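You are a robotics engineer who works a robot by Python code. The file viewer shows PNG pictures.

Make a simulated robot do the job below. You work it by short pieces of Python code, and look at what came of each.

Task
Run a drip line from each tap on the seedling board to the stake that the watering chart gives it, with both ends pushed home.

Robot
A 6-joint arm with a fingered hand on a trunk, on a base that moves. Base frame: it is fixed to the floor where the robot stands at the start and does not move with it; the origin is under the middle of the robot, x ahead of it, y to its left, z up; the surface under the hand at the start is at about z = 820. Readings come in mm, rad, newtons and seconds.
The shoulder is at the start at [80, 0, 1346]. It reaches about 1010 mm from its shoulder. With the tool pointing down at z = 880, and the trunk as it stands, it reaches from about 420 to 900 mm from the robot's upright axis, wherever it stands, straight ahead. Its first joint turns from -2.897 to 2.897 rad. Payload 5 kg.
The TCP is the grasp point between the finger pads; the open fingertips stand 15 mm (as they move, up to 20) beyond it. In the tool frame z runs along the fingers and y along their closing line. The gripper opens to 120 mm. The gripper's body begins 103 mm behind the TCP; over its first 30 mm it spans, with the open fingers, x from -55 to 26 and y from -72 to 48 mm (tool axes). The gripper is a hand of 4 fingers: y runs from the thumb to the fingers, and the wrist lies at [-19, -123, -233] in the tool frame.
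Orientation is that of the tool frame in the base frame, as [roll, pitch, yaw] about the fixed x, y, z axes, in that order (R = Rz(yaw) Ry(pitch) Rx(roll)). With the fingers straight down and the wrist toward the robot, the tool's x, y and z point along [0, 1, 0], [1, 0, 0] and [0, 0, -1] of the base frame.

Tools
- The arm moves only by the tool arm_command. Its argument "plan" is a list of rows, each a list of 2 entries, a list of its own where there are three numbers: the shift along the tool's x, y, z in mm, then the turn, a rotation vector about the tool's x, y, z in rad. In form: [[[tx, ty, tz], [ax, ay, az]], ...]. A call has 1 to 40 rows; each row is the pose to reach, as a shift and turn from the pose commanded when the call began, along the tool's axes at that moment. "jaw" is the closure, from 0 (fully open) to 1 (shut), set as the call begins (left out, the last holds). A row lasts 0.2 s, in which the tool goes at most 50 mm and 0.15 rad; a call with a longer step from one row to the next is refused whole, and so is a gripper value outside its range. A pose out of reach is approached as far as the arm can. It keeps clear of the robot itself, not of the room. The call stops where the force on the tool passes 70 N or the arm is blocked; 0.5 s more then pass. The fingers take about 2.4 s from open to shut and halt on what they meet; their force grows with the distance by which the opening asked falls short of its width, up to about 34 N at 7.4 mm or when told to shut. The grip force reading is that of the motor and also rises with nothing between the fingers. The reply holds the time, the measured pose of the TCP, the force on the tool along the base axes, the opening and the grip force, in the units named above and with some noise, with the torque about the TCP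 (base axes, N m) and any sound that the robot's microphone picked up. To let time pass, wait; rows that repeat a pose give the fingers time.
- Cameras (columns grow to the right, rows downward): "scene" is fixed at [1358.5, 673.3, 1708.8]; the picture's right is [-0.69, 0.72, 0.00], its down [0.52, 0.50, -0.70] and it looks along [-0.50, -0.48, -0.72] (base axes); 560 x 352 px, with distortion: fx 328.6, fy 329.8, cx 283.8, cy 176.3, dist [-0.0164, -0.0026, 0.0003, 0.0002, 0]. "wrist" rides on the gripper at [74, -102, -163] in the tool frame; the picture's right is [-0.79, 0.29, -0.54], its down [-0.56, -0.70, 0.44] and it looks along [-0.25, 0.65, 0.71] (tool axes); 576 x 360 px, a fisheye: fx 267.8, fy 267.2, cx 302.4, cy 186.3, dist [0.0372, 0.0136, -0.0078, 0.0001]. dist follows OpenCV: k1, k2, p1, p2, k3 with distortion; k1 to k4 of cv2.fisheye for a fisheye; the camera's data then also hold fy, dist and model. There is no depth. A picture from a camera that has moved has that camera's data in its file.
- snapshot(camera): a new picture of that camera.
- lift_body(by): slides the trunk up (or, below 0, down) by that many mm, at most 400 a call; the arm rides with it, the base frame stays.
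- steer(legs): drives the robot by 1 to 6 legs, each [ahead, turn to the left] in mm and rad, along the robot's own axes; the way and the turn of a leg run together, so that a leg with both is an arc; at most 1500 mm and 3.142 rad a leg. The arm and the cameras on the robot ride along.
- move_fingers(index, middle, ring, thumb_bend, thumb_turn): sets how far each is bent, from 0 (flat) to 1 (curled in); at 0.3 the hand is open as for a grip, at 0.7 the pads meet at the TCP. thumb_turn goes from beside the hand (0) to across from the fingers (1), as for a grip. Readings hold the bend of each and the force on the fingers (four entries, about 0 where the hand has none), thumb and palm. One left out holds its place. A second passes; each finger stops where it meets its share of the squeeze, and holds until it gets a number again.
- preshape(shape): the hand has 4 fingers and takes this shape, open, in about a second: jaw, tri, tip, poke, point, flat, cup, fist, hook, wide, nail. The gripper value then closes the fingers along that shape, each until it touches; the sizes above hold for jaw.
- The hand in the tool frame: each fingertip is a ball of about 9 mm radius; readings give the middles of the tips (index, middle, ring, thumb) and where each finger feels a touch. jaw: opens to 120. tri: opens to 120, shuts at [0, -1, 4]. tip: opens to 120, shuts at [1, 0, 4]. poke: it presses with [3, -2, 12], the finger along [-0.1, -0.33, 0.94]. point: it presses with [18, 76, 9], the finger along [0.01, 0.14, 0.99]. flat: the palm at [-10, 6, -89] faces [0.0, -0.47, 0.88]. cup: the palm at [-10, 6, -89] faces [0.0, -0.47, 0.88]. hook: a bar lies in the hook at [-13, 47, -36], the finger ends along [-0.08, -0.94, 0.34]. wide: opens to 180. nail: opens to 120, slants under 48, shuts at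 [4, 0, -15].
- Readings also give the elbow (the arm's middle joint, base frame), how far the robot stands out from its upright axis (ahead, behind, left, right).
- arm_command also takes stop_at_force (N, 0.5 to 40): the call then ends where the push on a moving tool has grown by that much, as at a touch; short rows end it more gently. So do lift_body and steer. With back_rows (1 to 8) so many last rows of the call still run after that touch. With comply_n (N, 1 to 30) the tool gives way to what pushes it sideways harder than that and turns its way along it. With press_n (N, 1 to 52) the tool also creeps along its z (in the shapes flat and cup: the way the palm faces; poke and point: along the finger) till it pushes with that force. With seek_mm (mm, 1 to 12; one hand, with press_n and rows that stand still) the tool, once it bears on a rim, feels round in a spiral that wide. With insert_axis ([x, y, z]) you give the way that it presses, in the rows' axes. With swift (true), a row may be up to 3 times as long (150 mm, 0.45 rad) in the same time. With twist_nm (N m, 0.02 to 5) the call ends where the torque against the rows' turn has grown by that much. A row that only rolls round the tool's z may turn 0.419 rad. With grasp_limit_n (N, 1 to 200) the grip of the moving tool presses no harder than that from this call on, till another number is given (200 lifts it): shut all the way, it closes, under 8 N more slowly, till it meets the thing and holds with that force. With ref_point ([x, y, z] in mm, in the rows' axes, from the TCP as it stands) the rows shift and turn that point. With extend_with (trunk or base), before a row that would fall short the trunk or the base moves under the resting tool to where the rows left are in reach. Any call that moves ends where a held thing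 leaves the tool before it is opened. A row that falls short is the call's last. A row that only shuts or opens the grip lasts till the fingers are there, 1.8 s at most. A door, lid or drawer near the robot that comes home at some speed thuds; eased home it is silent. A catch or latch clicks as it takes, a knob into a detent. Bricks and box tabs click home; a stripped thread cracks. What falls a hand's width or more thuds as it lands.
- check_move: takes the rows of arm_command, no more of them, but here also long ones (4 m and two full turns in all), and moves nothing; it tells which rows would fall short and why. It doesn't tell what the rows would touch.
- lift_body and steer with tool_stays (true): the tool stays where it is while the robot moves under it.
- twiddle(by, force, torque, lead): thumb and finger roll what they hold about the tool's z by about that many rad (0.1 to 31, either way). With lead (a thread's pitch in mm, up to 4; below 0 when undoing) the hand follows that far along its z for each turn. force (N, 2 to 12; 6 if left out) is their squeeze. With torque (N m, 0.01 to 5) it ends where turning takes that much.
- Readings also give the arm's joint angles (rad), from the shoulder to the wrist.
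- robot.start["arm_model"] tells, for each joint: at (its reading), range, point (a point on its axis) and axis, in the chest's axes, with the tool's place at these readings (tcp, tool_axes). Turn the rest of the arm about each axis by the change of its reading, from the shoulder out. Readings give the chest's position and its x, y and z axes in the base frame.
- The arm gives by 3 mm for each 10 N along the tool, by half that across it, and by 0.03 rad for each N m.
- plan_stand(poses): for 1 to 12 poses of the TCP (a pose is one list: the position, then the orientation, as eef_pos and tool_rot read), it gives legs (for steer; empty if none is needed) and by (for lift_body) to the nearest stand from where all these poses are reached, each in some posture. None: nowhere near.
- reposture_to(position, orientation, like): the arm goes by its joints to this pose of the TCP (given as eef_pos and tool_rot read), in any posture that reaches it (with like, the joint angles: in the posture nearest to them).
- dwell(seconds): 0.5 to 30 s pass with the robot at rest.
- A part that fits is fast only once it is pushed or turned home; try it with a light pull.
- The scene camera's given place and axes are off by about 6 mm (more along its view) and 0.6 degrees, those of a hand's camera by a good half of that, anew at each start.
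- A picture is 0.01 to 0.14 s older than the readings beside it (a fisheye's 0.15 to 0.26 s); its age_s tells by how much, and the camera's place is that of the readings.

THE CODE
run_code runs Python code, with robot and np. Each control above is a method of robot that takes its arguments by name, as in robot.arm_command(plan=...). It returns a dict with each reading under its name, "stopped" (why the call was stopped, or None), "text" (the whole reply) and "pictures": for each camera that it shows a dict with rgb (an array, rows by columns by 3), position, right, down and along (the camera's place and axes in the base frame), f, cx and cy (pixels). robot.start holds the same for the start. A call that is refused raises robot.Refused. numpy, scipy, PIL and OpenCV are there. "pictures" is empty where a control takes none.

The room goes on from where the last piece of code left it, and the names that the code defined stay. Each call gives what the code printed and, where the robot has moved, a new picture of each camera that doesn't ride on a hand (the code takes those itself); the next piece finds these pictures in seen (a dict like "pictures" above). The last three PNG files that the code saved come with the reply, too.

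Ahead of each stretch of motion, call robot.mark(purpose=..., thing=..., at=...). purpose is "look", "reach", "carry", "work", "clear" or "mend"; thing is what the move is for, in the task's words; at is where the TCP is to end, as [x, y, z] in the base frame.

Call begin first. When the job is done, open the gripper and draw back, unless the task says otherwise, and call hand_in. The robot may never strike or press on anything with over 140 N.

Request:
begin()

```text
The code runs in /workdir/runs/start0.
time_s: 0.0
eef_pos: [561.4, 441.9, 1076.4]
tool_rot: [-3.14, -0.001, 1.57]
ft_force: [-0.2, -0.6, -0.8]
torque: [0.0, 0.03, -0.01]
grip_width: 119.6
gripper_force: 0.1
shape: jaw
bend: [0.3, 0.3, 0.3, 0.3, 0.97]
finger forces: [0.1, 0.0, 0.0, 0.0, 0.0, 0.1]
fingertips: [[8.3, 68.3, 4.4], [-13.8, 68.8, 5.6], [-35.7, 69.6, -0.5], [-0.3, -68.9, 1.5]]
joint angles: [-0.867, 0.75, 0.0, 1.691, -0.515, -1.939, 0.555]
elbow: [278.7, 232.2, 1074.0]
trunk travel left (down, up): [-625.0, 215.0]
robot x, y, heading: [-1.0, 0.2, 0.0]
stands out: [654.0, 296.0, 533.0, 338.0]
chest position: [0.7, -0.2, 1345.8]
chest axes: [[1.0, 0.0, -0.0001], [0.0, 1.0, -0.0002], [0.0001, 0.0002, 1.0]]
at 0 s; pictures: scene
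```

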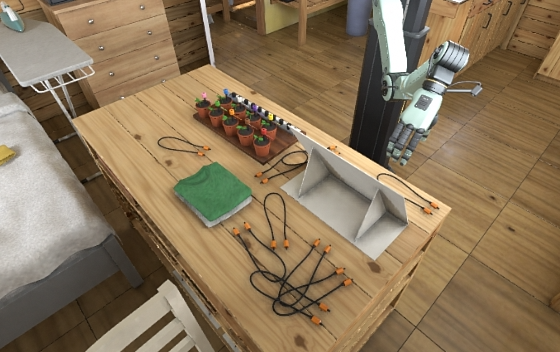

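```python
import cv2, json
from PIL import Image
print({k:v for k,v in robot.start.items() if k not in('pictures',)})
s=robot.snapshot(camera='scene'); w=robot.snapshot(camera='wrist')
for r,c in((s,'scene'),(w,'wrist')):
    p=r['pictures'][c]
    print({k:v for k,v in p.items() if k!='rgb'})
    im=Image.fromarray(p['rgb']); im.resize((im.width*3,im.height*3),Image.LANCZOS).save(c+'0.png')
```

```text
{'stopped': None, 'text': 'time_s: 0.0\neef_pos: [561.4, 441.9, 1076.4]\ntool_rot: [-3.14, -0.001, 1.57]\nft_force: [-0.2, -0.6, -0.8]\ntorque: [0.0, 0.03, -0.01]\ngrip_width: 119.6\ngripper_force: 0.1\nshape: jaw\nbend: [0.3, 0.3, 0.3, 0.3, 0.97]\nfinger forces: [0.1, 0.0, 0.0, 0.0, 0.0, 0.1]\nfingertips: [[8.3, 68.3, 4.4], [-13.8, 68.8, 5.6], [-35.7, 69.6, -0.5], [-0.3, -68.9, 1.5]]\njoint angles: [-0.867, 0.75, 0.0, 1.691, -0.515, -1.939, 0.555]\nelbow: [278.7, 232.2, 1074.0]\ntrunk travel left (down, up): [-625.0, 215.0]\nrobot x, y, heading: [-1.0, 0.2, 0.0]\nstands out: [654.0, 296.0, 533.0, 338.0]\nchest position: [0.7, -0.2, 1345.8]\nchest axes: [[1.0, 0.0, -0.0001], [0.0, 1.0, -0.0002], [0.0001, 0.0002, 1.0]]', 'time_s': 0.0, 'eef_pos': [561.4, 441.9, 1076.4], 'tool_rot': [-3.14, -0.001, 1.57], 'ft_force': [-0.2, -0.6, -0.8], 'torque': [0.0, 0.03, -0.01], 'grip_width': 119.6, 'gripper_force': 0.1, 'shape': 'jaw', 'bend': [0.3, 0.3, 0.3, 0.3, 0.97], 'finger forces': [0.1, 0.0, 0.0, 0.0, 0.0, 0.1], 'fingertips': [[8.3, 68.3, 4.4], [-13.8, 68.8, 5.6], [-35.7, 69.6, -0.5], [-0.3, -68.9, 1.5]], 'joint angles': [-0.867, 0.75, 0.0, 1.691, -0.515, -1.939, 0.555], 'elbow': [278.7, 232.2, 1074.0], 'trunk travel left (down, up)': [-625.0, 215.0], 'robot x, y, heading': [-1.0, 0.2, 0.0], 'stands out': [654.0, 296.0, 533.0, 338.0], 'chest position': [0.7, -0.2, 1345.8], 'chest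 axes': [[1.0, 0.0, -0.0001], [0.0, 1.0, -0.0002], [0.0001, 0.0002, 1.0]], 'arm_model': {'at': [-0.86708, 0.75084, 0.0, 1.6914, -0.514, -1.93941, 0.55414], 'range': [[-2.86234, 2.86234], [-1.15192, 2.16421], [0.0, 0.0], [0.03491, 2.56563], [-2.86234, 2.86234], [-2.00713, 2.00713], [-3.00197, 3.00197]], 'point': [[79.9, -0.2, 105.1], [79.9, -0.2, 0.1], [133.8, 63.3, -89.2], [277.9, 233.2, -271.1], [342.4, 309.1, -212.8], [438.7, 422.5, -35.9], [480.8, 422.6, -91.8]], 'axis': [[0.0001, 0.0002, -1.0], [0.7625, -0.647, 0.0], [0.0, 0.0, 0.0], [0.7625, -0.647, 0.0], [0.4165, 0.4907, 0.7653], [0.4204, -0.8504, 0.3165], [0.6019, 0.0003, -0.7986]], 'slides': [False, False, False, False, False, False, False], 'tcp': [561.6, 442.1, -268.9], 'tool_axes': [[-0.0002, 1.0, 0.0003], [1.0, 0.0002, 0.0001], [0.0001, 0.0003, -1.0]]}}
{'position': array([1358.5,  673.3, 1708.8]), 'right': array([-0.695,  0.719,  0.   ]), 'down': array([ 0.5165,  0.4993, -0.6957]), 'along': array([-0.5002, -0.4835, -0.7183]), 'f': 328.6, 'cx': 283.8, 'cy': 176.3, 'fy': 329.8, 'dist': array([-0.0164, -0.0026,  0.0003,  0.0002,  0.    ]), 'model': 'radial', 'age_s': 0.046}
{'position': array([ 459.3,  515.5, 1240.3]), 'right': array([ 0.2905, -0.7889,  0.5416]), 'down': array([-0.6993, -0.5614, -0.4426]), 'along': array([ 0.6532, -0.2501, -0.7147]), 'f': 267.8, 'cx': 302.4, 'cy': 186.3, 'fy': 267.2, 'dist': array([ 0.0372,  0.0136, -0.0078,  0.0001]), 'model': 'fisheye', 'age_s': 0.209}
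at 0 s; pictures: scene0.png, wrist0.png
```

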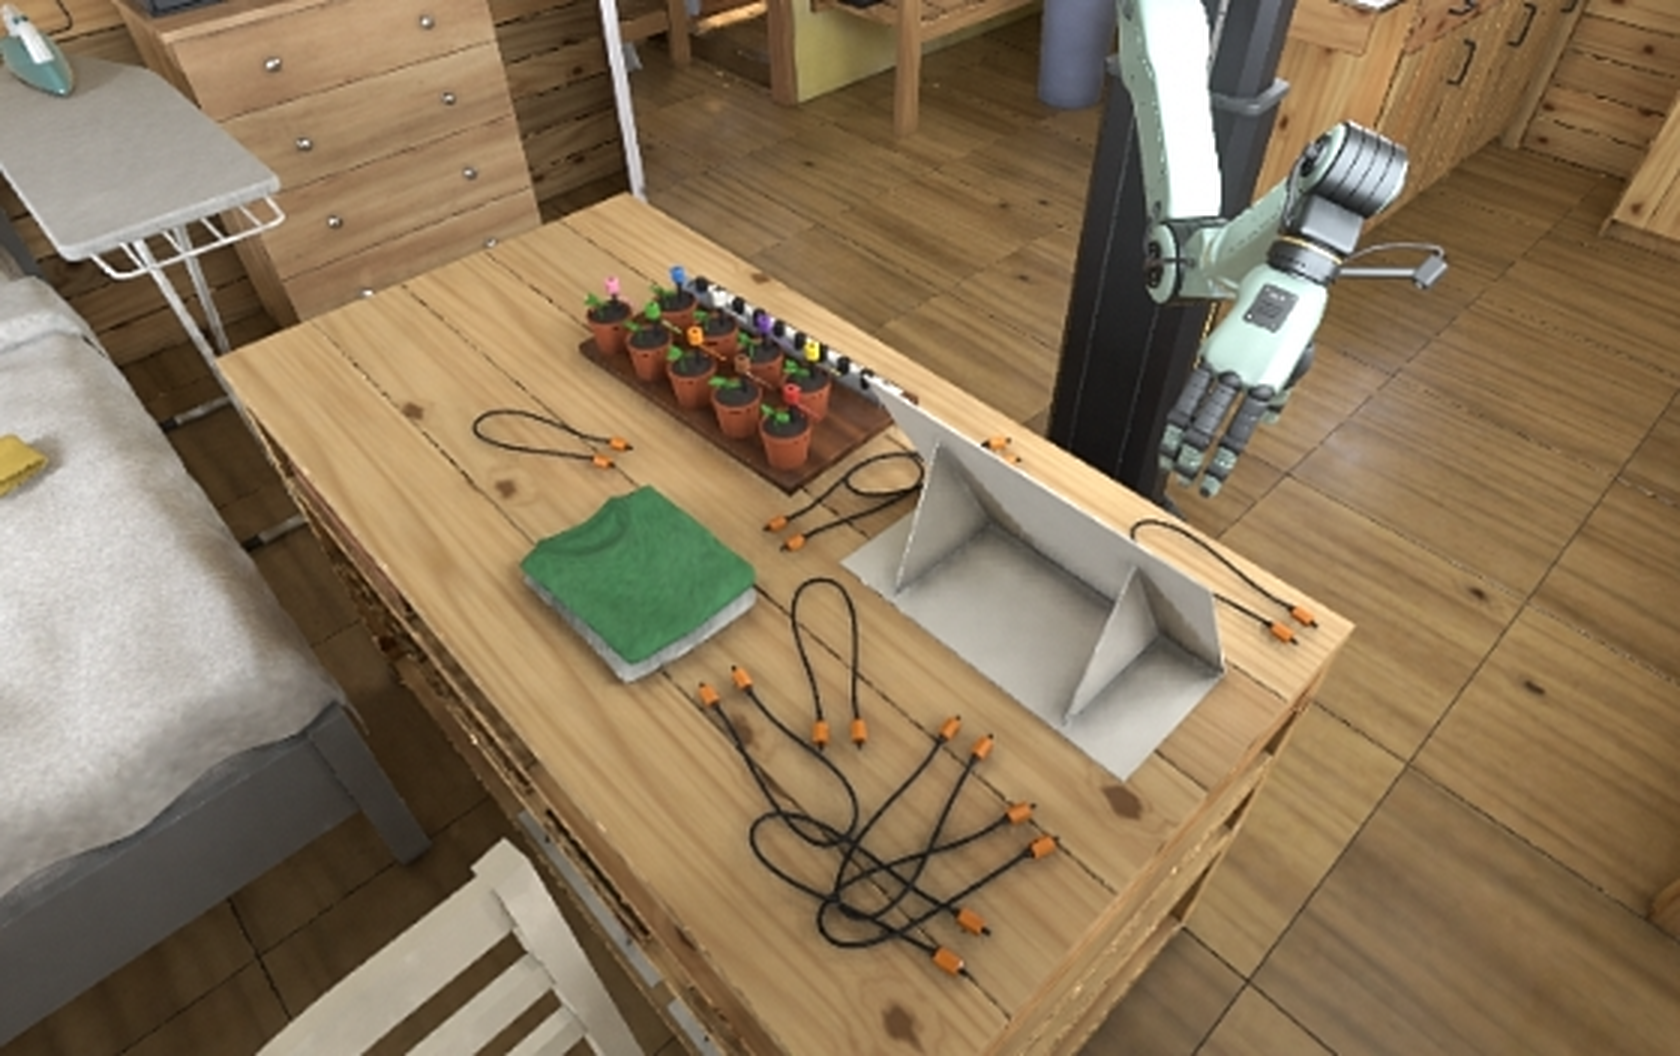

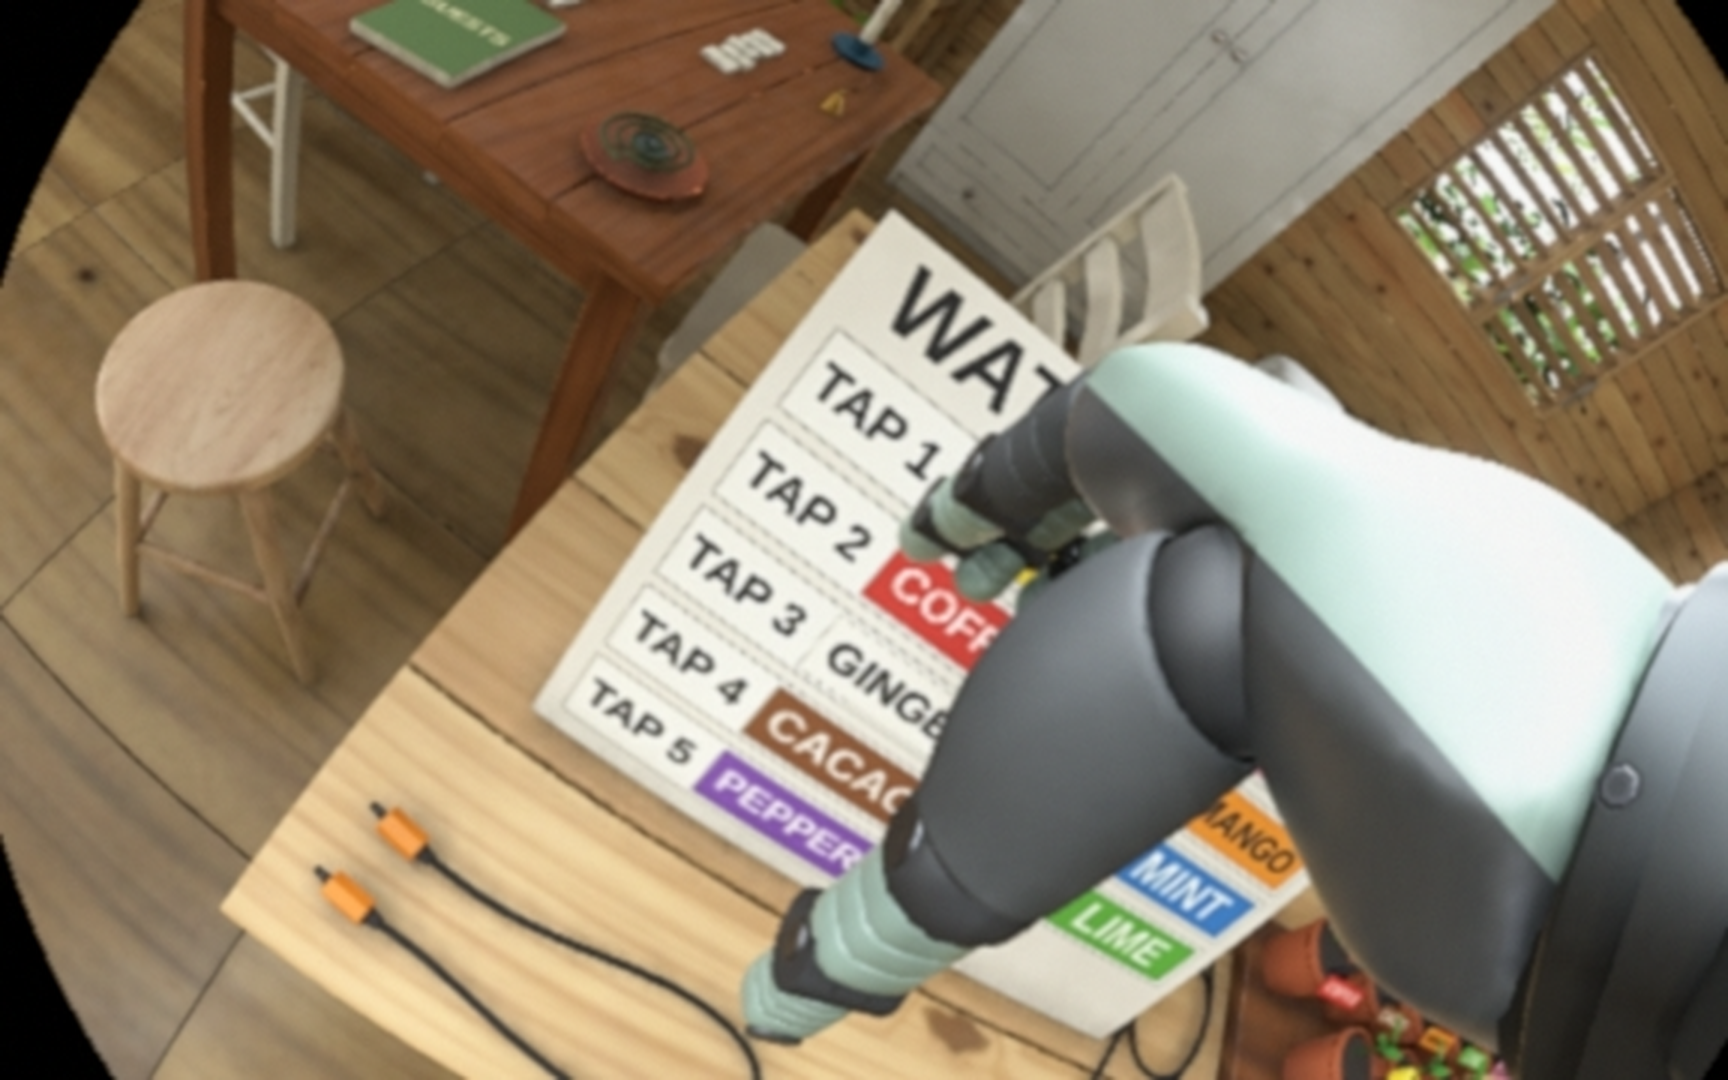

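```python
open('/workdir/runs/start0/h.py','w').write('''
import numpy as np, cv2
from PIL import Image, ImageDraw
from scipy.spatial.transform import Rotation as Rot
def Rm(rpy): return Rot.from_euler('xyz',rpy).as_matrix()
def camR(p):
    M=np.array([p['right'],p['down'],p['along']]).T
    u,s,vt=np.linalg.svd(M); return u@vt
def Kof(p): return np.array([[p['f'],0,p['cx']],[0,p['fy'],p['cy']],[0,0,1.]])
def ray(p,uv):
    uv=np.array(uv,float).reshape(-1,1,2)
    if p['model']=='fisheye': n=cv2.fisheye.undistortPoints(uv,Kof(p),np.array(p['dist'],float))
    else: n=cv2.undistortPoints(uv,Kof(p),np.array(p['dist'],float))
    n=n.reshape(-1,2); d=np.c_[n,np.ones(len(n))]@camR(p).T
    d/=np.linalg.norm(d,axis=1)[:,None]
    return d if len(d)>1 else d[0]
def onz(p,uv,z):
    d=np.atleast_2d(ray(p,uv)); o=np.array(p['position'],float)
    r=o+d*((z-o[2])/d[:,2])[:,None]
    return r if len(r)>1 else r[0]
def proj(p,P):
    P=np.array(P,float).reshape(-1,3); c=(P-np.array(p['position']))@camR(p)
    if p['model']=='fisheye':
        r=np.hypot(c[:,0],c[:,1])+1e-12; th=np.arctan2(r,c[:,2]); k=p['dist']
        td=th*(1+k[0]*th**2+k[1]*th**4+k[2]*th**6+k[3]*th**8)
        uv=np.c_[p['f']*td*c[:,0]/r+p['cx'],p['fy']*td*c[:,1]/r+p['cy']]
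    else:
        uv=cv2.projectPoints(c,np.zeros(3),np.zeros(3),Kof(p),np.array(p['dist'],float))[0].reshape(-1,2)
    return uv if len(uv)>1 else uv[0]
def tri(obs):
    A=np.zeros((3,3));b=np.zeros(3)
    for p,uv in obs:
        d=ray(p,uv);M=np.eye(3)-np.outer(d,d);A+=M;b+=M@np.array(p['position'])
    X=np.linalg.solve(A,b)
    return X,[np.round(proj(p,X)-np.array(uv),2) for p,uv in obs]
def crop(p,box,s,name,pts=None,grid=10):
    rgb=p['rgb'] if isinstance(p,dict) else p
    x0,y0,x1,y1=[int(v) for v in box]
    im=Image.fromarray(np.clip(rgb,0,255).astype(np.uint8)).crop((x0,y0,x1,y1)).resize(((x1-x0)*s,(y1-y0)*s),Image.BICUBIC)
    d=ImageDraw.Draw(im)
    if grid:
        for x in range(-(-x0//grid)*grid,x1,grid):
            X=(x-x0+.5)*s; d.line([X,0,X,8],fill=(255,255,0)); d.text((X+2,8),str(x),fill=(0,255,255))
        for y in range(-(-y0//grid)*grid,y1,grid):
            Y=(y-y0+.5)*s; d.line([0,Y,8,Y],fill=(255,255,0)); d.text((10,Y-5),str(y),fill=(0,255,255))
    if pts is not None:
        for q in np.array(pts).reshape(-1,2):
            X=(q[0]-x0+.5)*s;Y=(q[1]-y0+.5)*s
            d.line([X-5,Y,X+5,Y],fill=(0,255,255));d.line([X,Y-5,X,Y+5],fill=(0,255,255))
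    if name: im.save(name)
    return im
''')
exec(open('/workdir/runs/start0/h.py').read())
def snap(c,n=6):
    ps=[robot.snapshot(camera=c)['pictures'][c] for i in range(n)]
    p=dict(ps[-1]); p['rgb']=np.mean([q['rgb'].astype(float) for q in ps],0)
    for k in('position','right','down','along'): p[k]=np.mean([q[k] for q in ps],0)
    return p
S0=snap('scene',16); W0=snap('wrist',8)
crop(S0,(180,80,345,190),9,'a.png')
crop(S0,(220,160,450,335),6,'b.png')
np.set_printoptions(precision=1,suppress=True,linewidth=150)
for n,uv in dict(t1=(209,64),t2=(451,208),t3=(73,119),b1=(193,114),b2=(263,163),b3=(306,132),ch1=(281,187),ch2=(375,259),ch3=(408,224)).items(): print(n,onz(S0,uv,820))
```

```text
t1 [ 400.8 -839.8  820. ]
t2 [447.  596.4 820. ]
t3 [1148.2 -871.   820. ]
b1 [ 744.1 -504.2  820. ]
b2 [744.3 -33.8 820. ]
b3 [481.5 -40.8 820. ]
ch1 [785.7 105.4 820. ]
ch2 [797.5 515.9 820. ]
ch3 [611.3 522.8 820. ]
at 0 s; pictures: a.png, b.png
```

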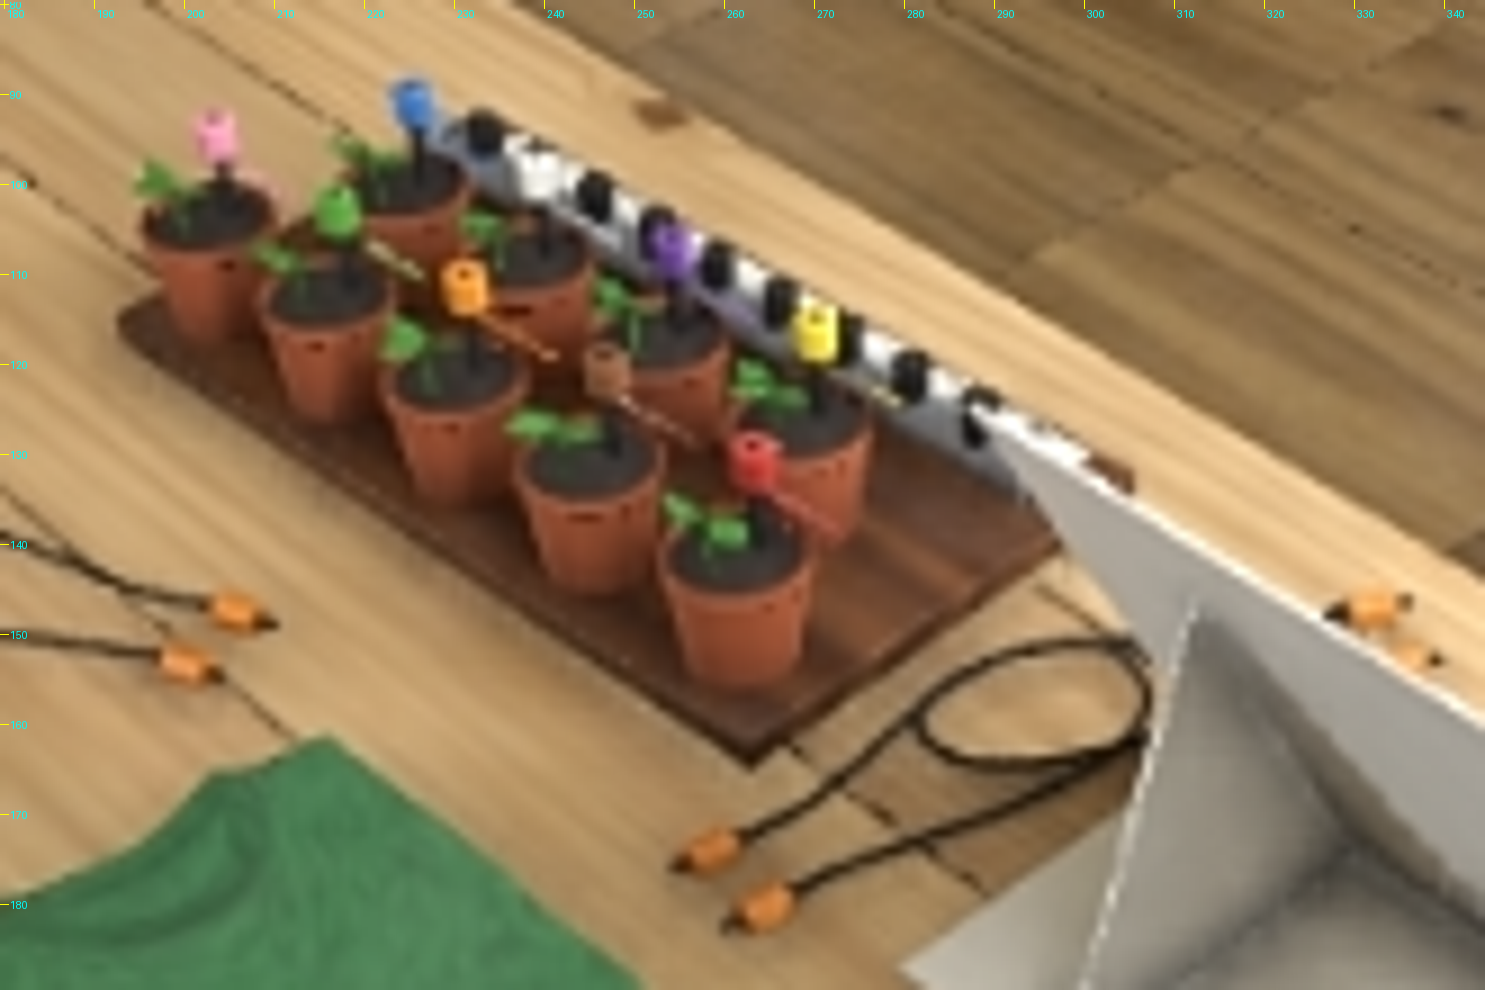

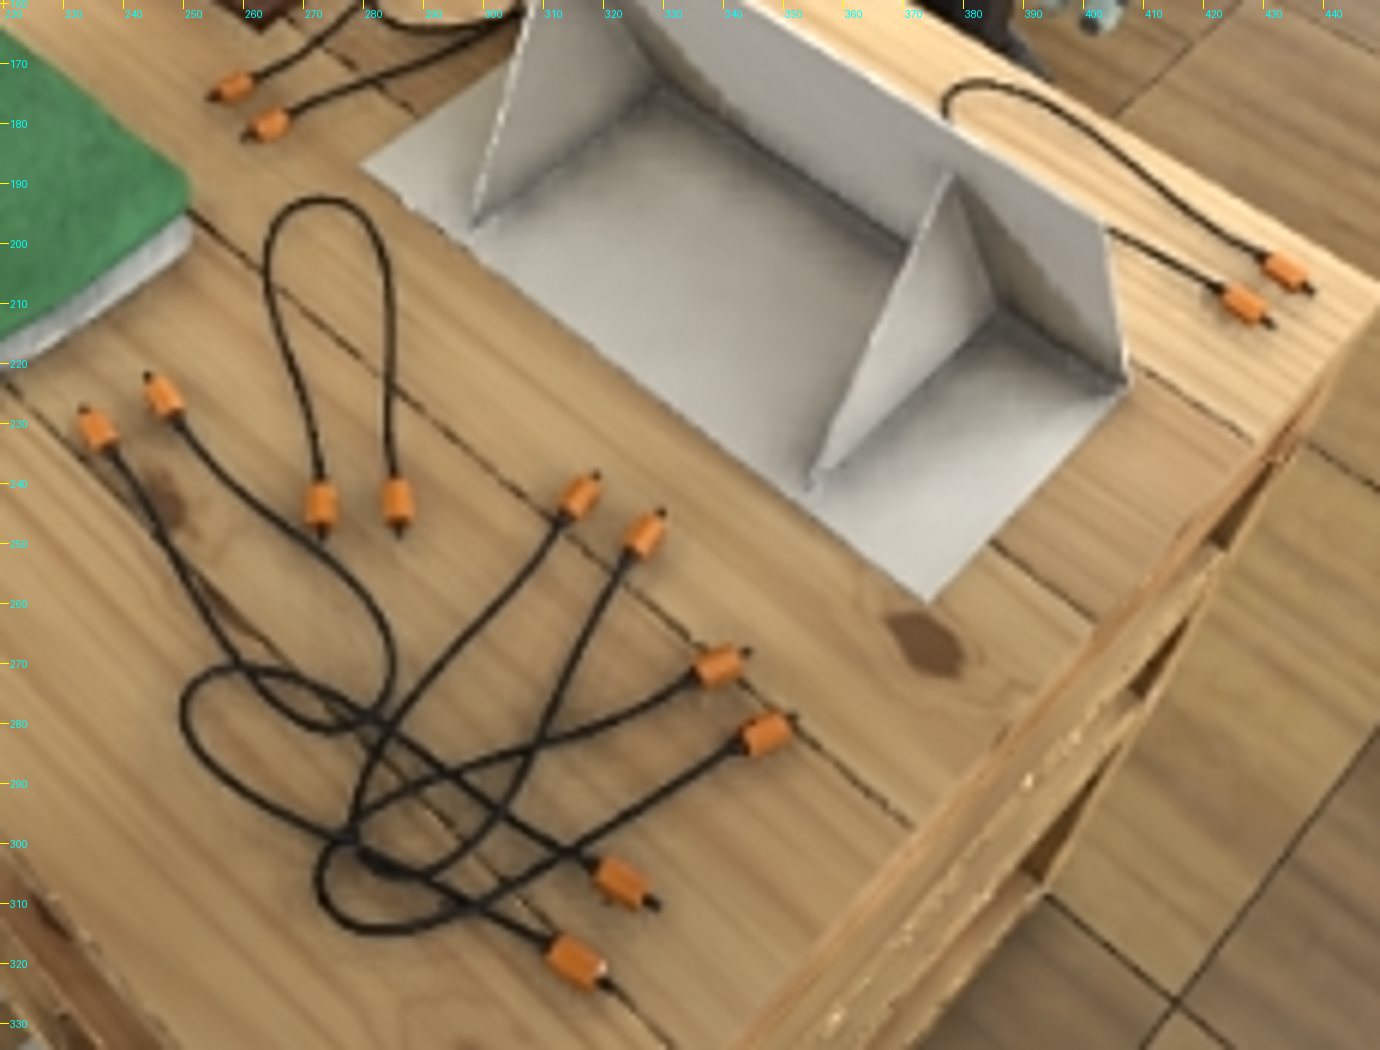

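```python
import time
open('k.py','w').write('''
AM=robot.start['arm_model']
JI=[0,1,3,4,5,6]
AT=np.array(AM['at']);AP=np.array(AM['point']);AA=np.array(AM['axis']);RNG=np.array(AM['range'])
for i in JI: AA[i]/=np.linalg.norm(AA[i])
T0=np.eye(4);T0[:3,:3]=np.array(AM['tool_axes']).T;T0[:3,3]=AM['tcp']
def fk(q,all=False):
    T=np.eye(4);pts={};ax={}
    for i in JI:
        pts[i]=T[:3,:3]@AP[i]+T[:3,3];ax[i]=T[:3,:3]@AA[i]
        R=Rot.from_rotvec(AA[i]*(q[i]-AT[i])).as_matrix();M=np.eye(4);M[:3,:3]=R;M[:3,3]=AP[i]-R@AP[i];T=T@M
    T=T@T0
    return (T,pts,ax) if all else T
WR=T0[:3,:3].T@(AP[5]-T0[:3,3]); HA=T0[:3,:3].T@AA[6]
def wrap(a): return (a+np.pi)%(2*np.pi)-np.pi
def _ang(a,u,v):
    u=u-a*(a@u);v=v-a*(a@v);return np.arctan2(a@np.cross(u,v),u@v)
def _rv(a,t):
    K=np.array([[0,-a[2],a[1]],[a[2],0,-a[0]],[-a[1],a[0],0]]);return np.eye(3)+np.sin(t)*K+(1-np.cos(t))*K@K
_S=AP[1];_E=AP[3];_W=AP[5];L1=np.linalg.norm(_E-_S);L2=np.linalg.norm(_W-_E)
_b0=np.arccos((_E-_S)@(_W-_E)/L1/L2)
def ik(P,R,chest,head=0):
    """all wrist branches: list of (q,margin,elbow,wrist)"""
    C=_rv(np.array([0,0,1.]),head);Pc=C.T@(np.array(P)-chest);Rc=C.T@R
    w=Pc+Rc@WR;D=np.linalg.norm(w-_S)
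    c=(D*D-L1*L1-L2*L2)/(2*L1*L2)
    if abs(c)>1: return []
    d4=np.arccos(c)-_b0
    R4=_rv(AA[3],d4);w1=_E+R4@(_W-_E)
    d1=_ang(AA[0],_W-_S,w-_S);R1=_rv(AA[0],d1)
    d2=_ang(AA[1],w1-_S,R1.T@(w-_S));R2=_rv(AA[1],d2)
    Ra=R1@R2@R4;Rw=Ra.T@Rc@T0[:3,:3].T
    h=Rw@AA[6];b=np.arccos(np.clip(h@AA[4],-1,1));b0=_ang(AA[5],AA[4],AA[6])
    out=[]
    for s in(-1,1):
        d6=s*b-b0;R6=_rv(AA[5],d6);d5=_ang(AA[4],R6@AA[6],h);R5=_rv(AA[4],d5)
        R7=(R5@R6).T@Rw;d7=_ang(AA[6],AA[5],R7@AA[5])
        q=wrap(AT+np.array([d1,d2,0,d4,d5,d6,d7]))
        m=min(min(q[i]-RNG[i,0],RNG[i,1]-q[i]) for i in JI)
        out.append((q,m,C@(_S+R1@R2@(_E-_S))+chest,C@w+chest))
    return out
''')
exec(open('k.py').read())
np.set_printoptions(precision=2,suppress=True,linewidth=150)
st=robot.start
print(WR,HA,L1,L2,_b0)
print(ik(st['eef_pos'],Rm(st['tool_rot']),np.array(st['chest position'])))
plugs={'A1':(434,204.7),'A2':(426.7,210),'B1':(332,147),'B2':(336,152.7),'C1':(258,174),'C2':(264.3,180.3),'D1':(205.7,147.3),'D2':(200.3,153.3),'E1':(273,243.5),'E2':(285.7,243.3),'F1':(235.7,231),'F2':(246.5,225.3),'G1':(316,242.2),'G2':(327,248.5),'H1':(339.3,270.2),'H2':(347,281.5),'I1':(323,306.3),'I2':(315.3,319)}
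for k,v in plugs.items(): print(k,onz(S0,v,828))
for u in [(233.3,94),(245.7,101.3),(259,109),(266,113),(280.5,121)]: print('tap',onz(S0,u,870))
for u in [(203.3,93),(217,101.5),(231,109.5),(246.7,119),(263,129),(225.3,89.5),(239,97.5),(254,106),(270,115)]: print('st',onz(S0,u,930))
```

```text
[ -19.51 -122.88 -233.02] [-0.   0.6  0.8] 408.93642537685486 342.06749334013017 1.4832205813622927
[(array([-0.87,  0.75,  0.  ,  1.69, -0.51, -1.94,  0.56]), np.float64(0.06585739861075379), array([ 278.24,  232.89, 1074.34]), array([ 438.87,  422.26, 1309.59])), (array([-0.87,  0.75,  0.  ,  1.69,  2.63,  1.94, -2.59]), np.float64(0.06583698641008695), array([ 278.24,  232.89, 1074.34]), array([ 438.87,  422.26, 1309.59]))]
A1 [482.27 548.1  828.  ]
A2 [521.36 540.87 828.  ]
B1 [488.95 106.61 828.  ]
B2 [505.22 139.72 828.  ]
C1 [803.92   2.41 828.  ]
C2 [809.87  42.95 828.  ]
D1 [ 848.73 -263.12  828.  ]
D2 [ 885.8  -249.04  828.  ]
E1 [977.53 258.2  828.  ]
E2 [949.48 286.17 828.  ]
F1 [1028.21  138.8   828.  ]
F2 [989.25 147.06 828.  ]
G1 [880.74 351.57 828.  ]
G2 [874.49 390.56 828.  ]
H1 [906.43 462.37 828.  ]
H2 [919.29 499.71 828.  ]
I1 [1022.21  495.72  828.  ]
I2 [1062.48  502.58  828.  ]
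tap [ 553.77 -434.46  870.  ]
tap [ 553.85 -346.4   870.  ]
tap [ 553.23 -258.05  870.  ]
tap [ 552.64 -213.84  870.  ]
tap [ 550.01 -127.7   870.  ]
st [ 697.32 -456.41  930.  ]
st [ 696.8  -360.07  930.  ]
st [ 693.17 -271.76  930.  ]
st [ 691.66 -176.2   930.  ]
st [690.77 -83.06 930.  ]
st [ 612.37 -409.18  930.  ]
st [ 612.11 -316.2   930.  ]
st [ 610.53 -222.28  930.  ]
st [ 608.62 -128.87  930.  ]
at 0 s; pictures: none, as the robot has not moved
```

```python
open('m.py','w').write('''
from scipy.spatial.transform import Slerp
class G: pass
def upd(r,cmd=None):
    G.r=r;G.P=np.array(r['eef_pos'],float);G.R=Rm(r['tool_rot']);G.q=np.array(r['joint angles']);G.chest=np.array(r['chest position']);G.head=r['robot x, y, heading'][2]
    if cmd is not None: G.cP,G.cR=cmd
    return r
def brief(r):
    print('t',r['time_s'],'stop',r['stopped'],'P',r['eef_pos'],'F',r['ft_force'],'T',r['torque'],'w',r['grip_width'],'gf',r['gripper_force'],'ff',r['finger forces'],'q',r['joint angles'])
    extra=[l for l in r['text'].split('\\n') if l.split(':')[0] not in('time_s','eef_pos','tool_rot','ft_force','torque','grip_width','gripper_force','shape','bend','finger forces','fingertips','joint angles','elbow','trunk travel left (down, up)','robot x, y, heading','stands out','chest position','chest axes')]
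    if extra: print('   ',extra)
def path(way,step=40,astep=0.13,blend=40,start=None,ease=True):
    """way: list of (P,R); returns list of poses, corners rounded"""
    W=[start or (G.cP,G.cR)]+[(np.array(P,float),R) for P,R in way]
    ln=[max(np.linalg.norm(b[0]-a[0])/step,Rot.from_matrix(a[1].T@b[1]).magnitude()/astep,1e-3) for a,b in zip(W,W[1:])]
    s=np.r_[0,np.cumsum(ln)];PP=np.array([w[0] for w in W]);sl=Slerp(s,Rot.from_matrix([w[1] for w in W]))
    n=max(1,int(np.ceil(s[-1]-1e-6)))
    if ease and n>=3:
        wt=np.r_[0.5,np.ones(n-1),0.5];ts=np.cumsum(wt)/wt.sum()*s[-1]
    else: ts=np.arange(1,n+1)/n*s[-1]
    out=[]
    for t in ts:
        t=min(t,s[-1]);h=min(blend/step,t,s[-1]-t)
        tt=np.clip(t+np.linspace(-h,h,9),0,s[-1])
        P=np.array([np.interp(tt,s,PP[:,k]).mean() for k in range(3)])
        out.append((P,sl(tt).mean().as_matrix()))
    return out
def rows(ps,start=None):
    P0,R0=start or (G.cP,G.cR)
    return [[(R0.T@(P-P0)).round(3).tolist(),Rot.from_matrix(R0.T@R).as_rotvec().round(5).tolist()] for P,R in ps]
def track(ps,q=None,chest=None,head=None):
    q=G.q if q is None else q;chest=G.chest if chest is None else chest;head=G.head if head is None else head;o=[]
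    for P,R in ps:
        s=ik(P,R,chest,head)
        if not s: o.append(None);continue
        b=min(s,key=lambda a:np.abs(a[0]-q).sum());o.append(b+(np.abs(b[0]-q).max(),));q=b[0]
    return o
def report(ps,**k):
    o=track(ps,**k)
    if any(a is None for a in o): print('UNREACH',[i for i,a in enumerate(o) if a is None]);return False
    print('rows',len(ps),'margin %.2f'%min(a[1] for a in o),'maxdq %.2f'%max(a[4] for a in o),'elbow zmin %.0f'%min(a[2][2] for a in o),'qend',o[-1][0]);return min(a[1] for a in o)>0 and max(a[4] for a in o)<1.2
def run(ps,**k):
    r=None
    for i in range(0,len(ps),40):
        c=ps[i:i+40];r=robot.arm_command(plan=rows(c),**k);upd(r)
        if r['stopped'] or any(a in k for a in('press_n','comply_n')): G.cP,G.cR=G.P.copy(),G.R.copy()
        else: G.cP,G.cR=c[-1]
        if r['stopped']: break
    brief(r);return r
def go(way,step=40,astep=0.13,blend=40,**k):
    ps=path(way,step,astep,blend)
    assert report(ps)
    return run(ps,**k)
def Rz(a): return Rot.from_euler('z',a,degrees=True).as_matrix()
def Ry(a): return Rot.from_euler('y',a,degrees=True).as_matrix()
def Rx(a): return Rot.from_euler('x',a,degrees=True).as_matrix()
RD=np.array([[0,1,0],[1,0,0],[0,0,-1.]])
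def wsnap(n=5):
    p=snap('wrist',n);p['P']=G.P.copy();p['R']=G.R.copy();p['cP']=G.cP.copy();p['cR']=G.cR.copy();return p
def full(p,name,s=3,pts=None): crop(p,(0,0,p['rgb'].shape[1],p['rgb'].shape[0]),s,name,pts,grid=20)
''')
exec(open('m.py').read())
upd(robot.start); G.cP,G.cR=G.P.copy(),G.R.copy()
way=[((500,40,1060),Ry(-5)@RD)]
ps=path(way); print(report(ps)); print(robot.check_move(plan=rows(ps))['text'])
for w in [((500,-300,1020),Ry(-5)@RD),((480,-500,1020),Rz(-10)@Ry(-5)@RD)]: print(ik(w[0],w[1],G.chest))
```

```text
rows 12 margin -0.13 maxdq 0.12 elbow zmin 965 qend [-0.08  0.28  0.    2.59 -0.06 -2.13  0.02]
False
would fall short: row 3, 4, 5, 6, 7, 8, 9, 10, 11, 12 (row 3: joint 5 at its end (1 is at the shoulder); short by 12.0 mm and 0.0 rad; the last pose is in reach with the trunk moved by 50.0 mm; with extend_with the robot looks for a place from which the rows are in reach)
fingertips at the last pose, as now bent (base frame): [[569.0, 48.0, 1063.0], [570.0, 26.0, 1062.0], [569.0, 4.0, 1067.0], [432.0, 40.0, 1053.0]]
[(array([ 0.86,  0.4 ,  0.  ,  2.13,  0.57, -1.93, -0.49]), np.float64(0.07459872682125357), array([ 208.15, -147.33,  986.22]), array([ 357.28, -319.51, 1241.42])), (array([ 0.86,  0.4 ,  0.  ,  2.13, -2.57,  1.93,  2.66]), np.float64(0.07457831462058806), array([ 208.15, -147.33,  986.22]), array([ 357.28, -319.51, 1241.42]))]
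[(array([ 1.09,  0.65,  0.  ,  1.65,  0.57, -1.76, -0.65]), np.float64(0.24479924369299066), array([ 207.67, -245.9 , 1044.55]), array([ 336.06, -494.43, 1241.42])), (array([ 1.09,  0.65,  0.  ,  1.65, -2.57,  1.76,  2.49]), np.float64(0.24477883149232404), array([ 207.67, -245.9 , 1044.55]), array([ 336.06, -494.43, 1241.42]))]
at 0 s; pictures: scene
```

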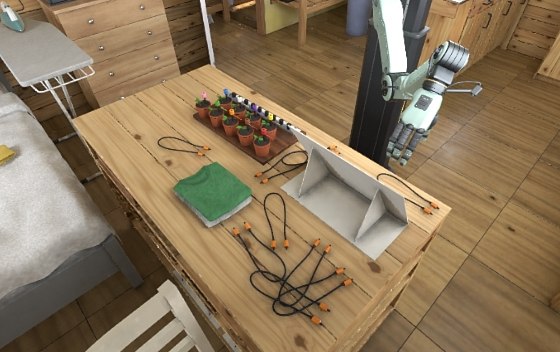

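```python
way=[((545,250,1075),Ry(-12)@RD),((550,20,1030),Ry(-20)@RD)]
ps=path(way); print(report(ps)); print(robot.check_move(plan=rows(ps))['text'])
for w in [((560,-300,1030),Ry(-15)@RD),((520,-520,1030),Rz(0)@Ry(-10)@RD)]: print(ik(w[0],w[1],G.chest)[0])
for n,uv,z in [('stool leg',(130/3,612/3),0),('stool leg',(305/3,680/3),0),('stool leg',(380/3,515/3),0),('stooltop',(220/3,385/3),450),('tab leg',(205/3,290/3),0),('tabcorner',(655/3,290/3),750),('tcorner',(222/3,908/3),820),('tfar',(857/3,208/3),820),('chart bl',(535/3,710/3),820),('chart br',(1103/3,1040/3),820)]: print(n,onz(W0,uv,z))
print('chart top left',tri([(W0,(891/3,208/3)),(S0,(404,197.5))]))
print('table corner',tri([(W0,(222/3-.33,908/3-.33)),(S0,(451,208))]))
print('A1',tri([(W0,(349/3-.33,896/3-.33)),(S0,plugs['A1'])]))
print('A2',tri([(W0,(402/3-.33,833/3-.33)),(S0,plugs['A2'])]))
for uv in [(555,300),(540,78),(535,45),(440,90),(400,351),(559,351),(559,200)]: print(uv,onz(S0,uv,0))
```

```text
rows 12 margin 0.04 maxdq 0.14 elbow zmin 941 qend [-0.    0.05  0.    2.52 -0.   -1.58  0.  ]
True
every row is in reach
fingertips at the last pose, as now bent (base frame): [[616.0, 28.0, 1050.0], [617.0, 6.0, 1050.0], [616.0, -16.0, 1054.0], [487.0, 20.0, 1005.0]]
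(array([ 0.82,  0.4 ,  0.  ,  2.06,  0.62, -1.7 , -0.49]), np.float64(0.30289467306317186), array([ 212.73, -140.59,  985.18]), array([ 381.  , -319.51, 1223.27]))
(array([ 1.09,  0.75,  0.  ,  1.43,  0.71, -1.69, -0.82]), np.float64(0.3188436279073361), array([ 220.94, -272.37, 1074.67]), array([ 358.52, -539.51, 1238.14]))
stool leg [ 623.06 1152.03    0.  ]
stool leg [711.32 865.48   0.  ]
stool leg [1001.19  945.27    0.  ]
stooltop [ 808.15 1037.8   450.  ]
tab leg [1132.01 1526.19    0.  ]
tabcorner [995.09 658.34 750.  ]
tcorner [430.77 604.19 820.  ]
tfar [1198.8   564.13  820.  ]
chart bl [602.08 527.34 820.  ]
chart br [582.69 101.38 820.  ]
chart top left (array([ 762.39,  521.13, 1078.39]), [array([2.1 , 1.08]), array([1.04, 0.65])])
table corner (array([432.01, 601.14, 808.56]), [array([4.15, 1.4 ]), array([1.96, 0.37])])
A1 (array([471.31, 552.02, 818.73]), [array([3.63, 1.34]), array([1.63, 0.53])])
A2 (array([511.3 , 545.48, 819.16]), [array([3.92, 1.54]), array([1.83, 0.68])])
(555, 300) [-181.44 1210.29    0.  ]
(540, 78) [-2694.48   449.46     0.  ]
(535, 45) [-3516.89   173.55    -0.  ]
(440, 90) [-1731.92  -193.03     0.  ]
(400, 351) [617.71 733.85   0.  ]
(559, 351) [  85.74 1297.29    0.  ]
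(559, 200) [-980.3  1034.76    0.  ]
at 0 s; pictures: scene
```

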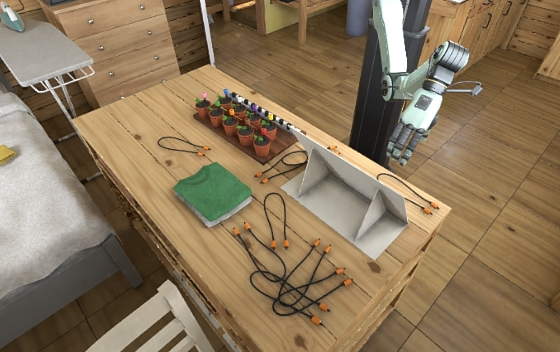

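```python
robot.mark(purpose='look',thing='watering chart',at=[550,20,1030])
r=upd(robot.preshape(shape='tip')); print(r['bend'],r['fingertips'],r['grip_width'])
r=go([((545,250,1075),Ry(-12)@RD),((550,20,1030),Ry(-20)@RD)],jaw=0.68)
print(r['bend'],r['fingertips'],r['grip_width'])
W1=wsnap(); full(W1,'w.png')
S1=snap('scene',8); crop(S1,(260,20,400,160),8,'a.png')
```

```text
[0.32, 0.9, 0.94, 0.3, 0.97] [[-0.2, 63.9, 4.5], [-11.6, -3.8, -51.0], [-33.0, -9.4, -62.7], [-0.7, -69.9, 2.1]] 116.1
rows 12 margin 0.04 maxdq 0.14 elbow zmin 941 qend [-0.    0.05  0.    2.52 -0.   -1.58  0.  ]
t 3.8 stop None P [549.0, 19.9, 1029.7] F [0.5, 0.1, -1.0] T [0.01, -0.03, -0.02] w 37.2 gf 0.1 ff [0.0, 0.0, 0.0, 0.1, 0.0, 0.0] q [0.003, 0.047, 0.0, 2.524, 0.005, -1.574, -0.002]
    ["joints allow a turn about the tool's z of: [1.047, -1.222]"]
[0.57, 0.93, 0.95, 0.57, 1.0] [[1.1, 28.3, 5.1], [-10.0, -3.7, -54.7], [-32.9, -8.1, -64.9], [-0.5, -29.8, 3.8]] 37.2
at 4 s; pictures: scene, w.png, a.png
```

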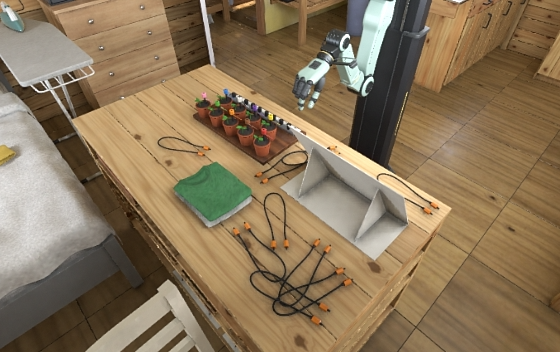

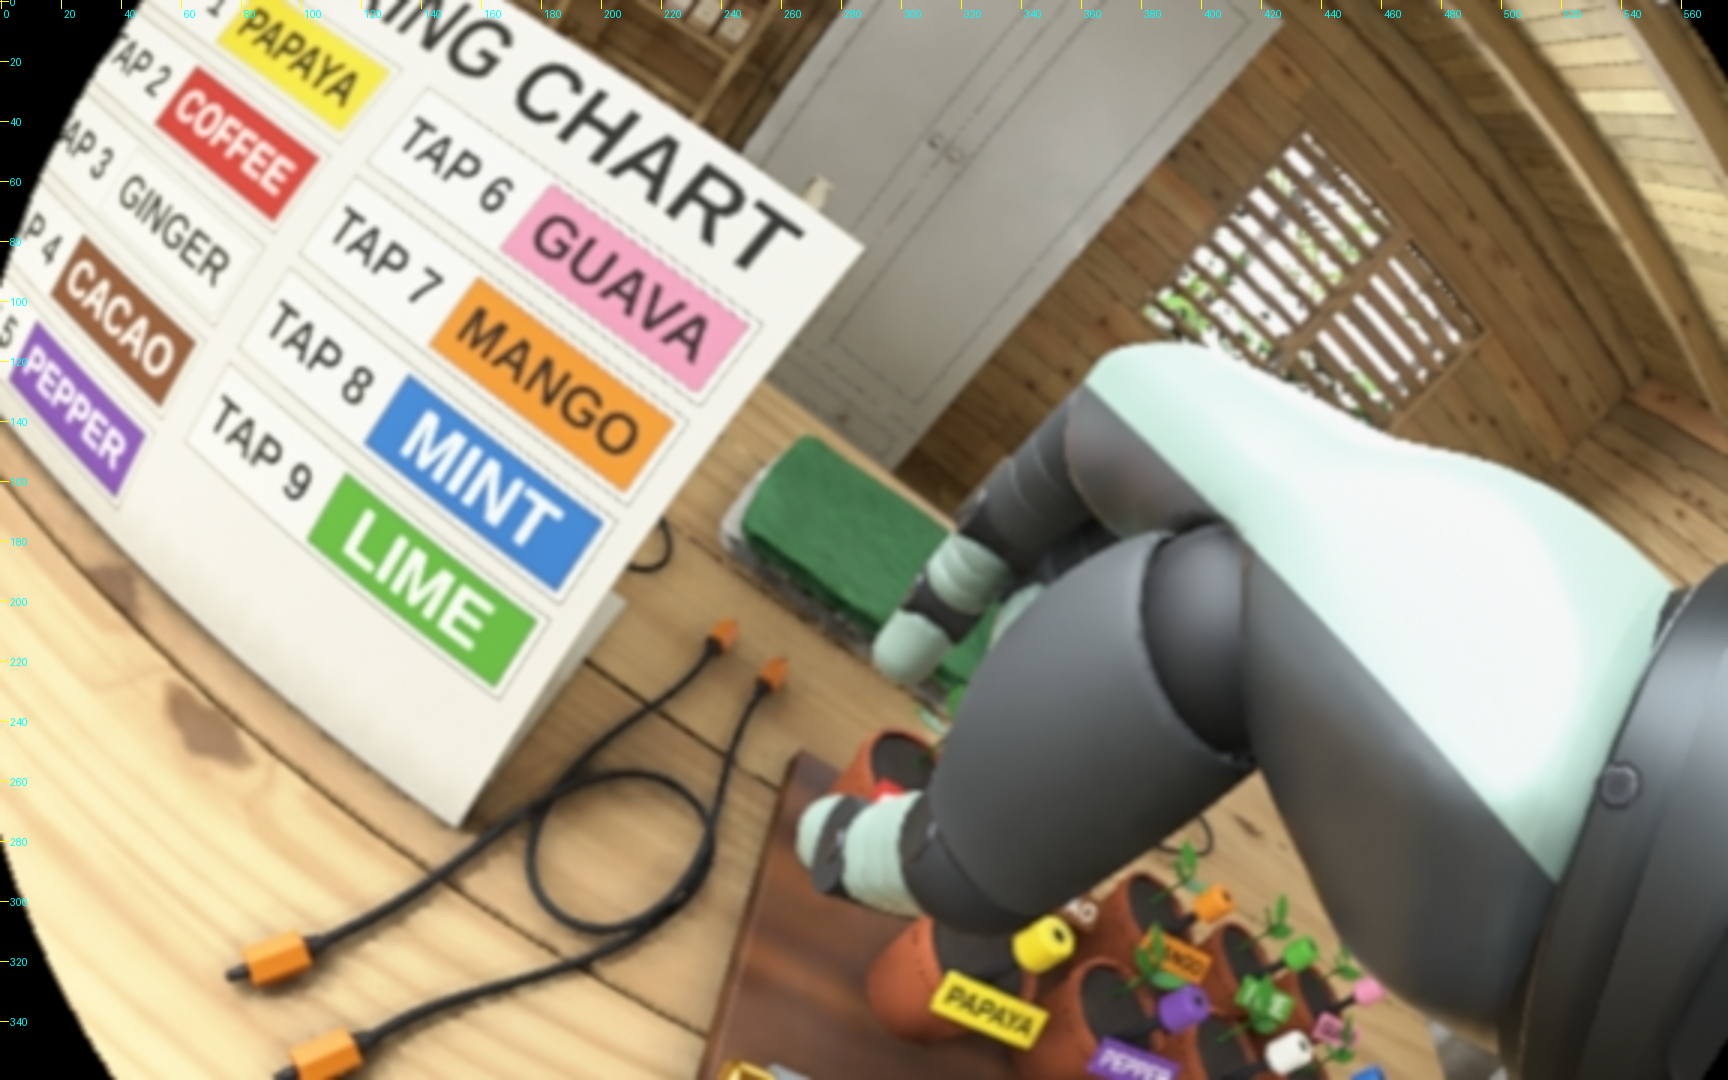

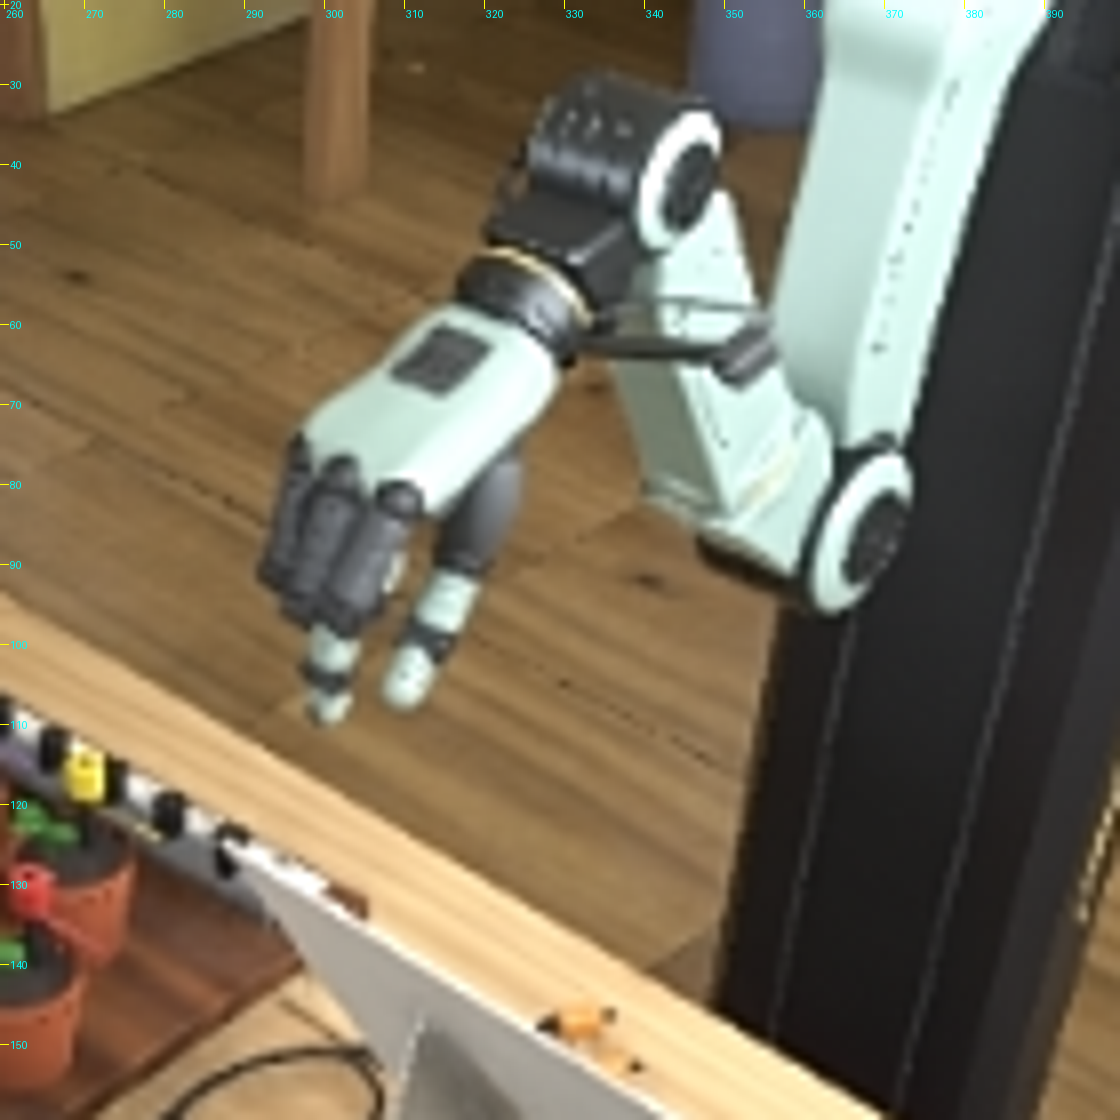

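```python
robot.mark(purpose='look',thing='taps and stakes',at=[560,-240,1020])
r=go([((560,-240,1020),Ry(-12)@RD)])
W2=wsnap(); full(W2,'w.png')
robot.mark(purpose='look',thing='taps and stakes',at=[580,-480,1020])
r=go([((580,-480,1020),Rz(-15)@Ry(-5)@RD)])
W3=wsnap(); full(W3,'w2.png')
```

```text
rows 8 margin 0.05 maxdq 0.13 elbow zmin 942 qend [ 0.69  0.33  0.    2.17  0.51 -1.75 -0.4 ]
t 5.8 stop None P [561.3, -240.4, 1022.5] F [0.3, 0.6, -0.1] T [0.0, -0.01, -0.01] w 37.2 gf 0.0 ff [0.0, 0.0, 0.1, 0.1, 0.1, 0.1] q [0.696, 0.34, 0.0, 2.162, 0.517, -1.754, -0.4]
    ["joints allow a turn about the tool's z of: [1.396, -0.698]"]
rows 8 margin 0.26 maxdq 0.11 elbow zmin 978 qend [ 0.91  0.7   0.    1.54  0.42 -1.62 -0.49]
t 7.8 stop None P [581.6, -480.0, 1021.8] F [0.1, 0.1, 1.3] T [0.04, 0.0, -0.02] w 37.2 gf 0.0 ff [0.1, 0.0, 0.0, 0.0, 0.0, 0.0] q [0.913, 0.707, 0.0, 1.534, 0.422, -1.614, -0.496]
    ["joints allow a turn about the tool's z of: [2.094, -1.396]"]
at 8 s; pictures: scene, w.png, w2.png
```

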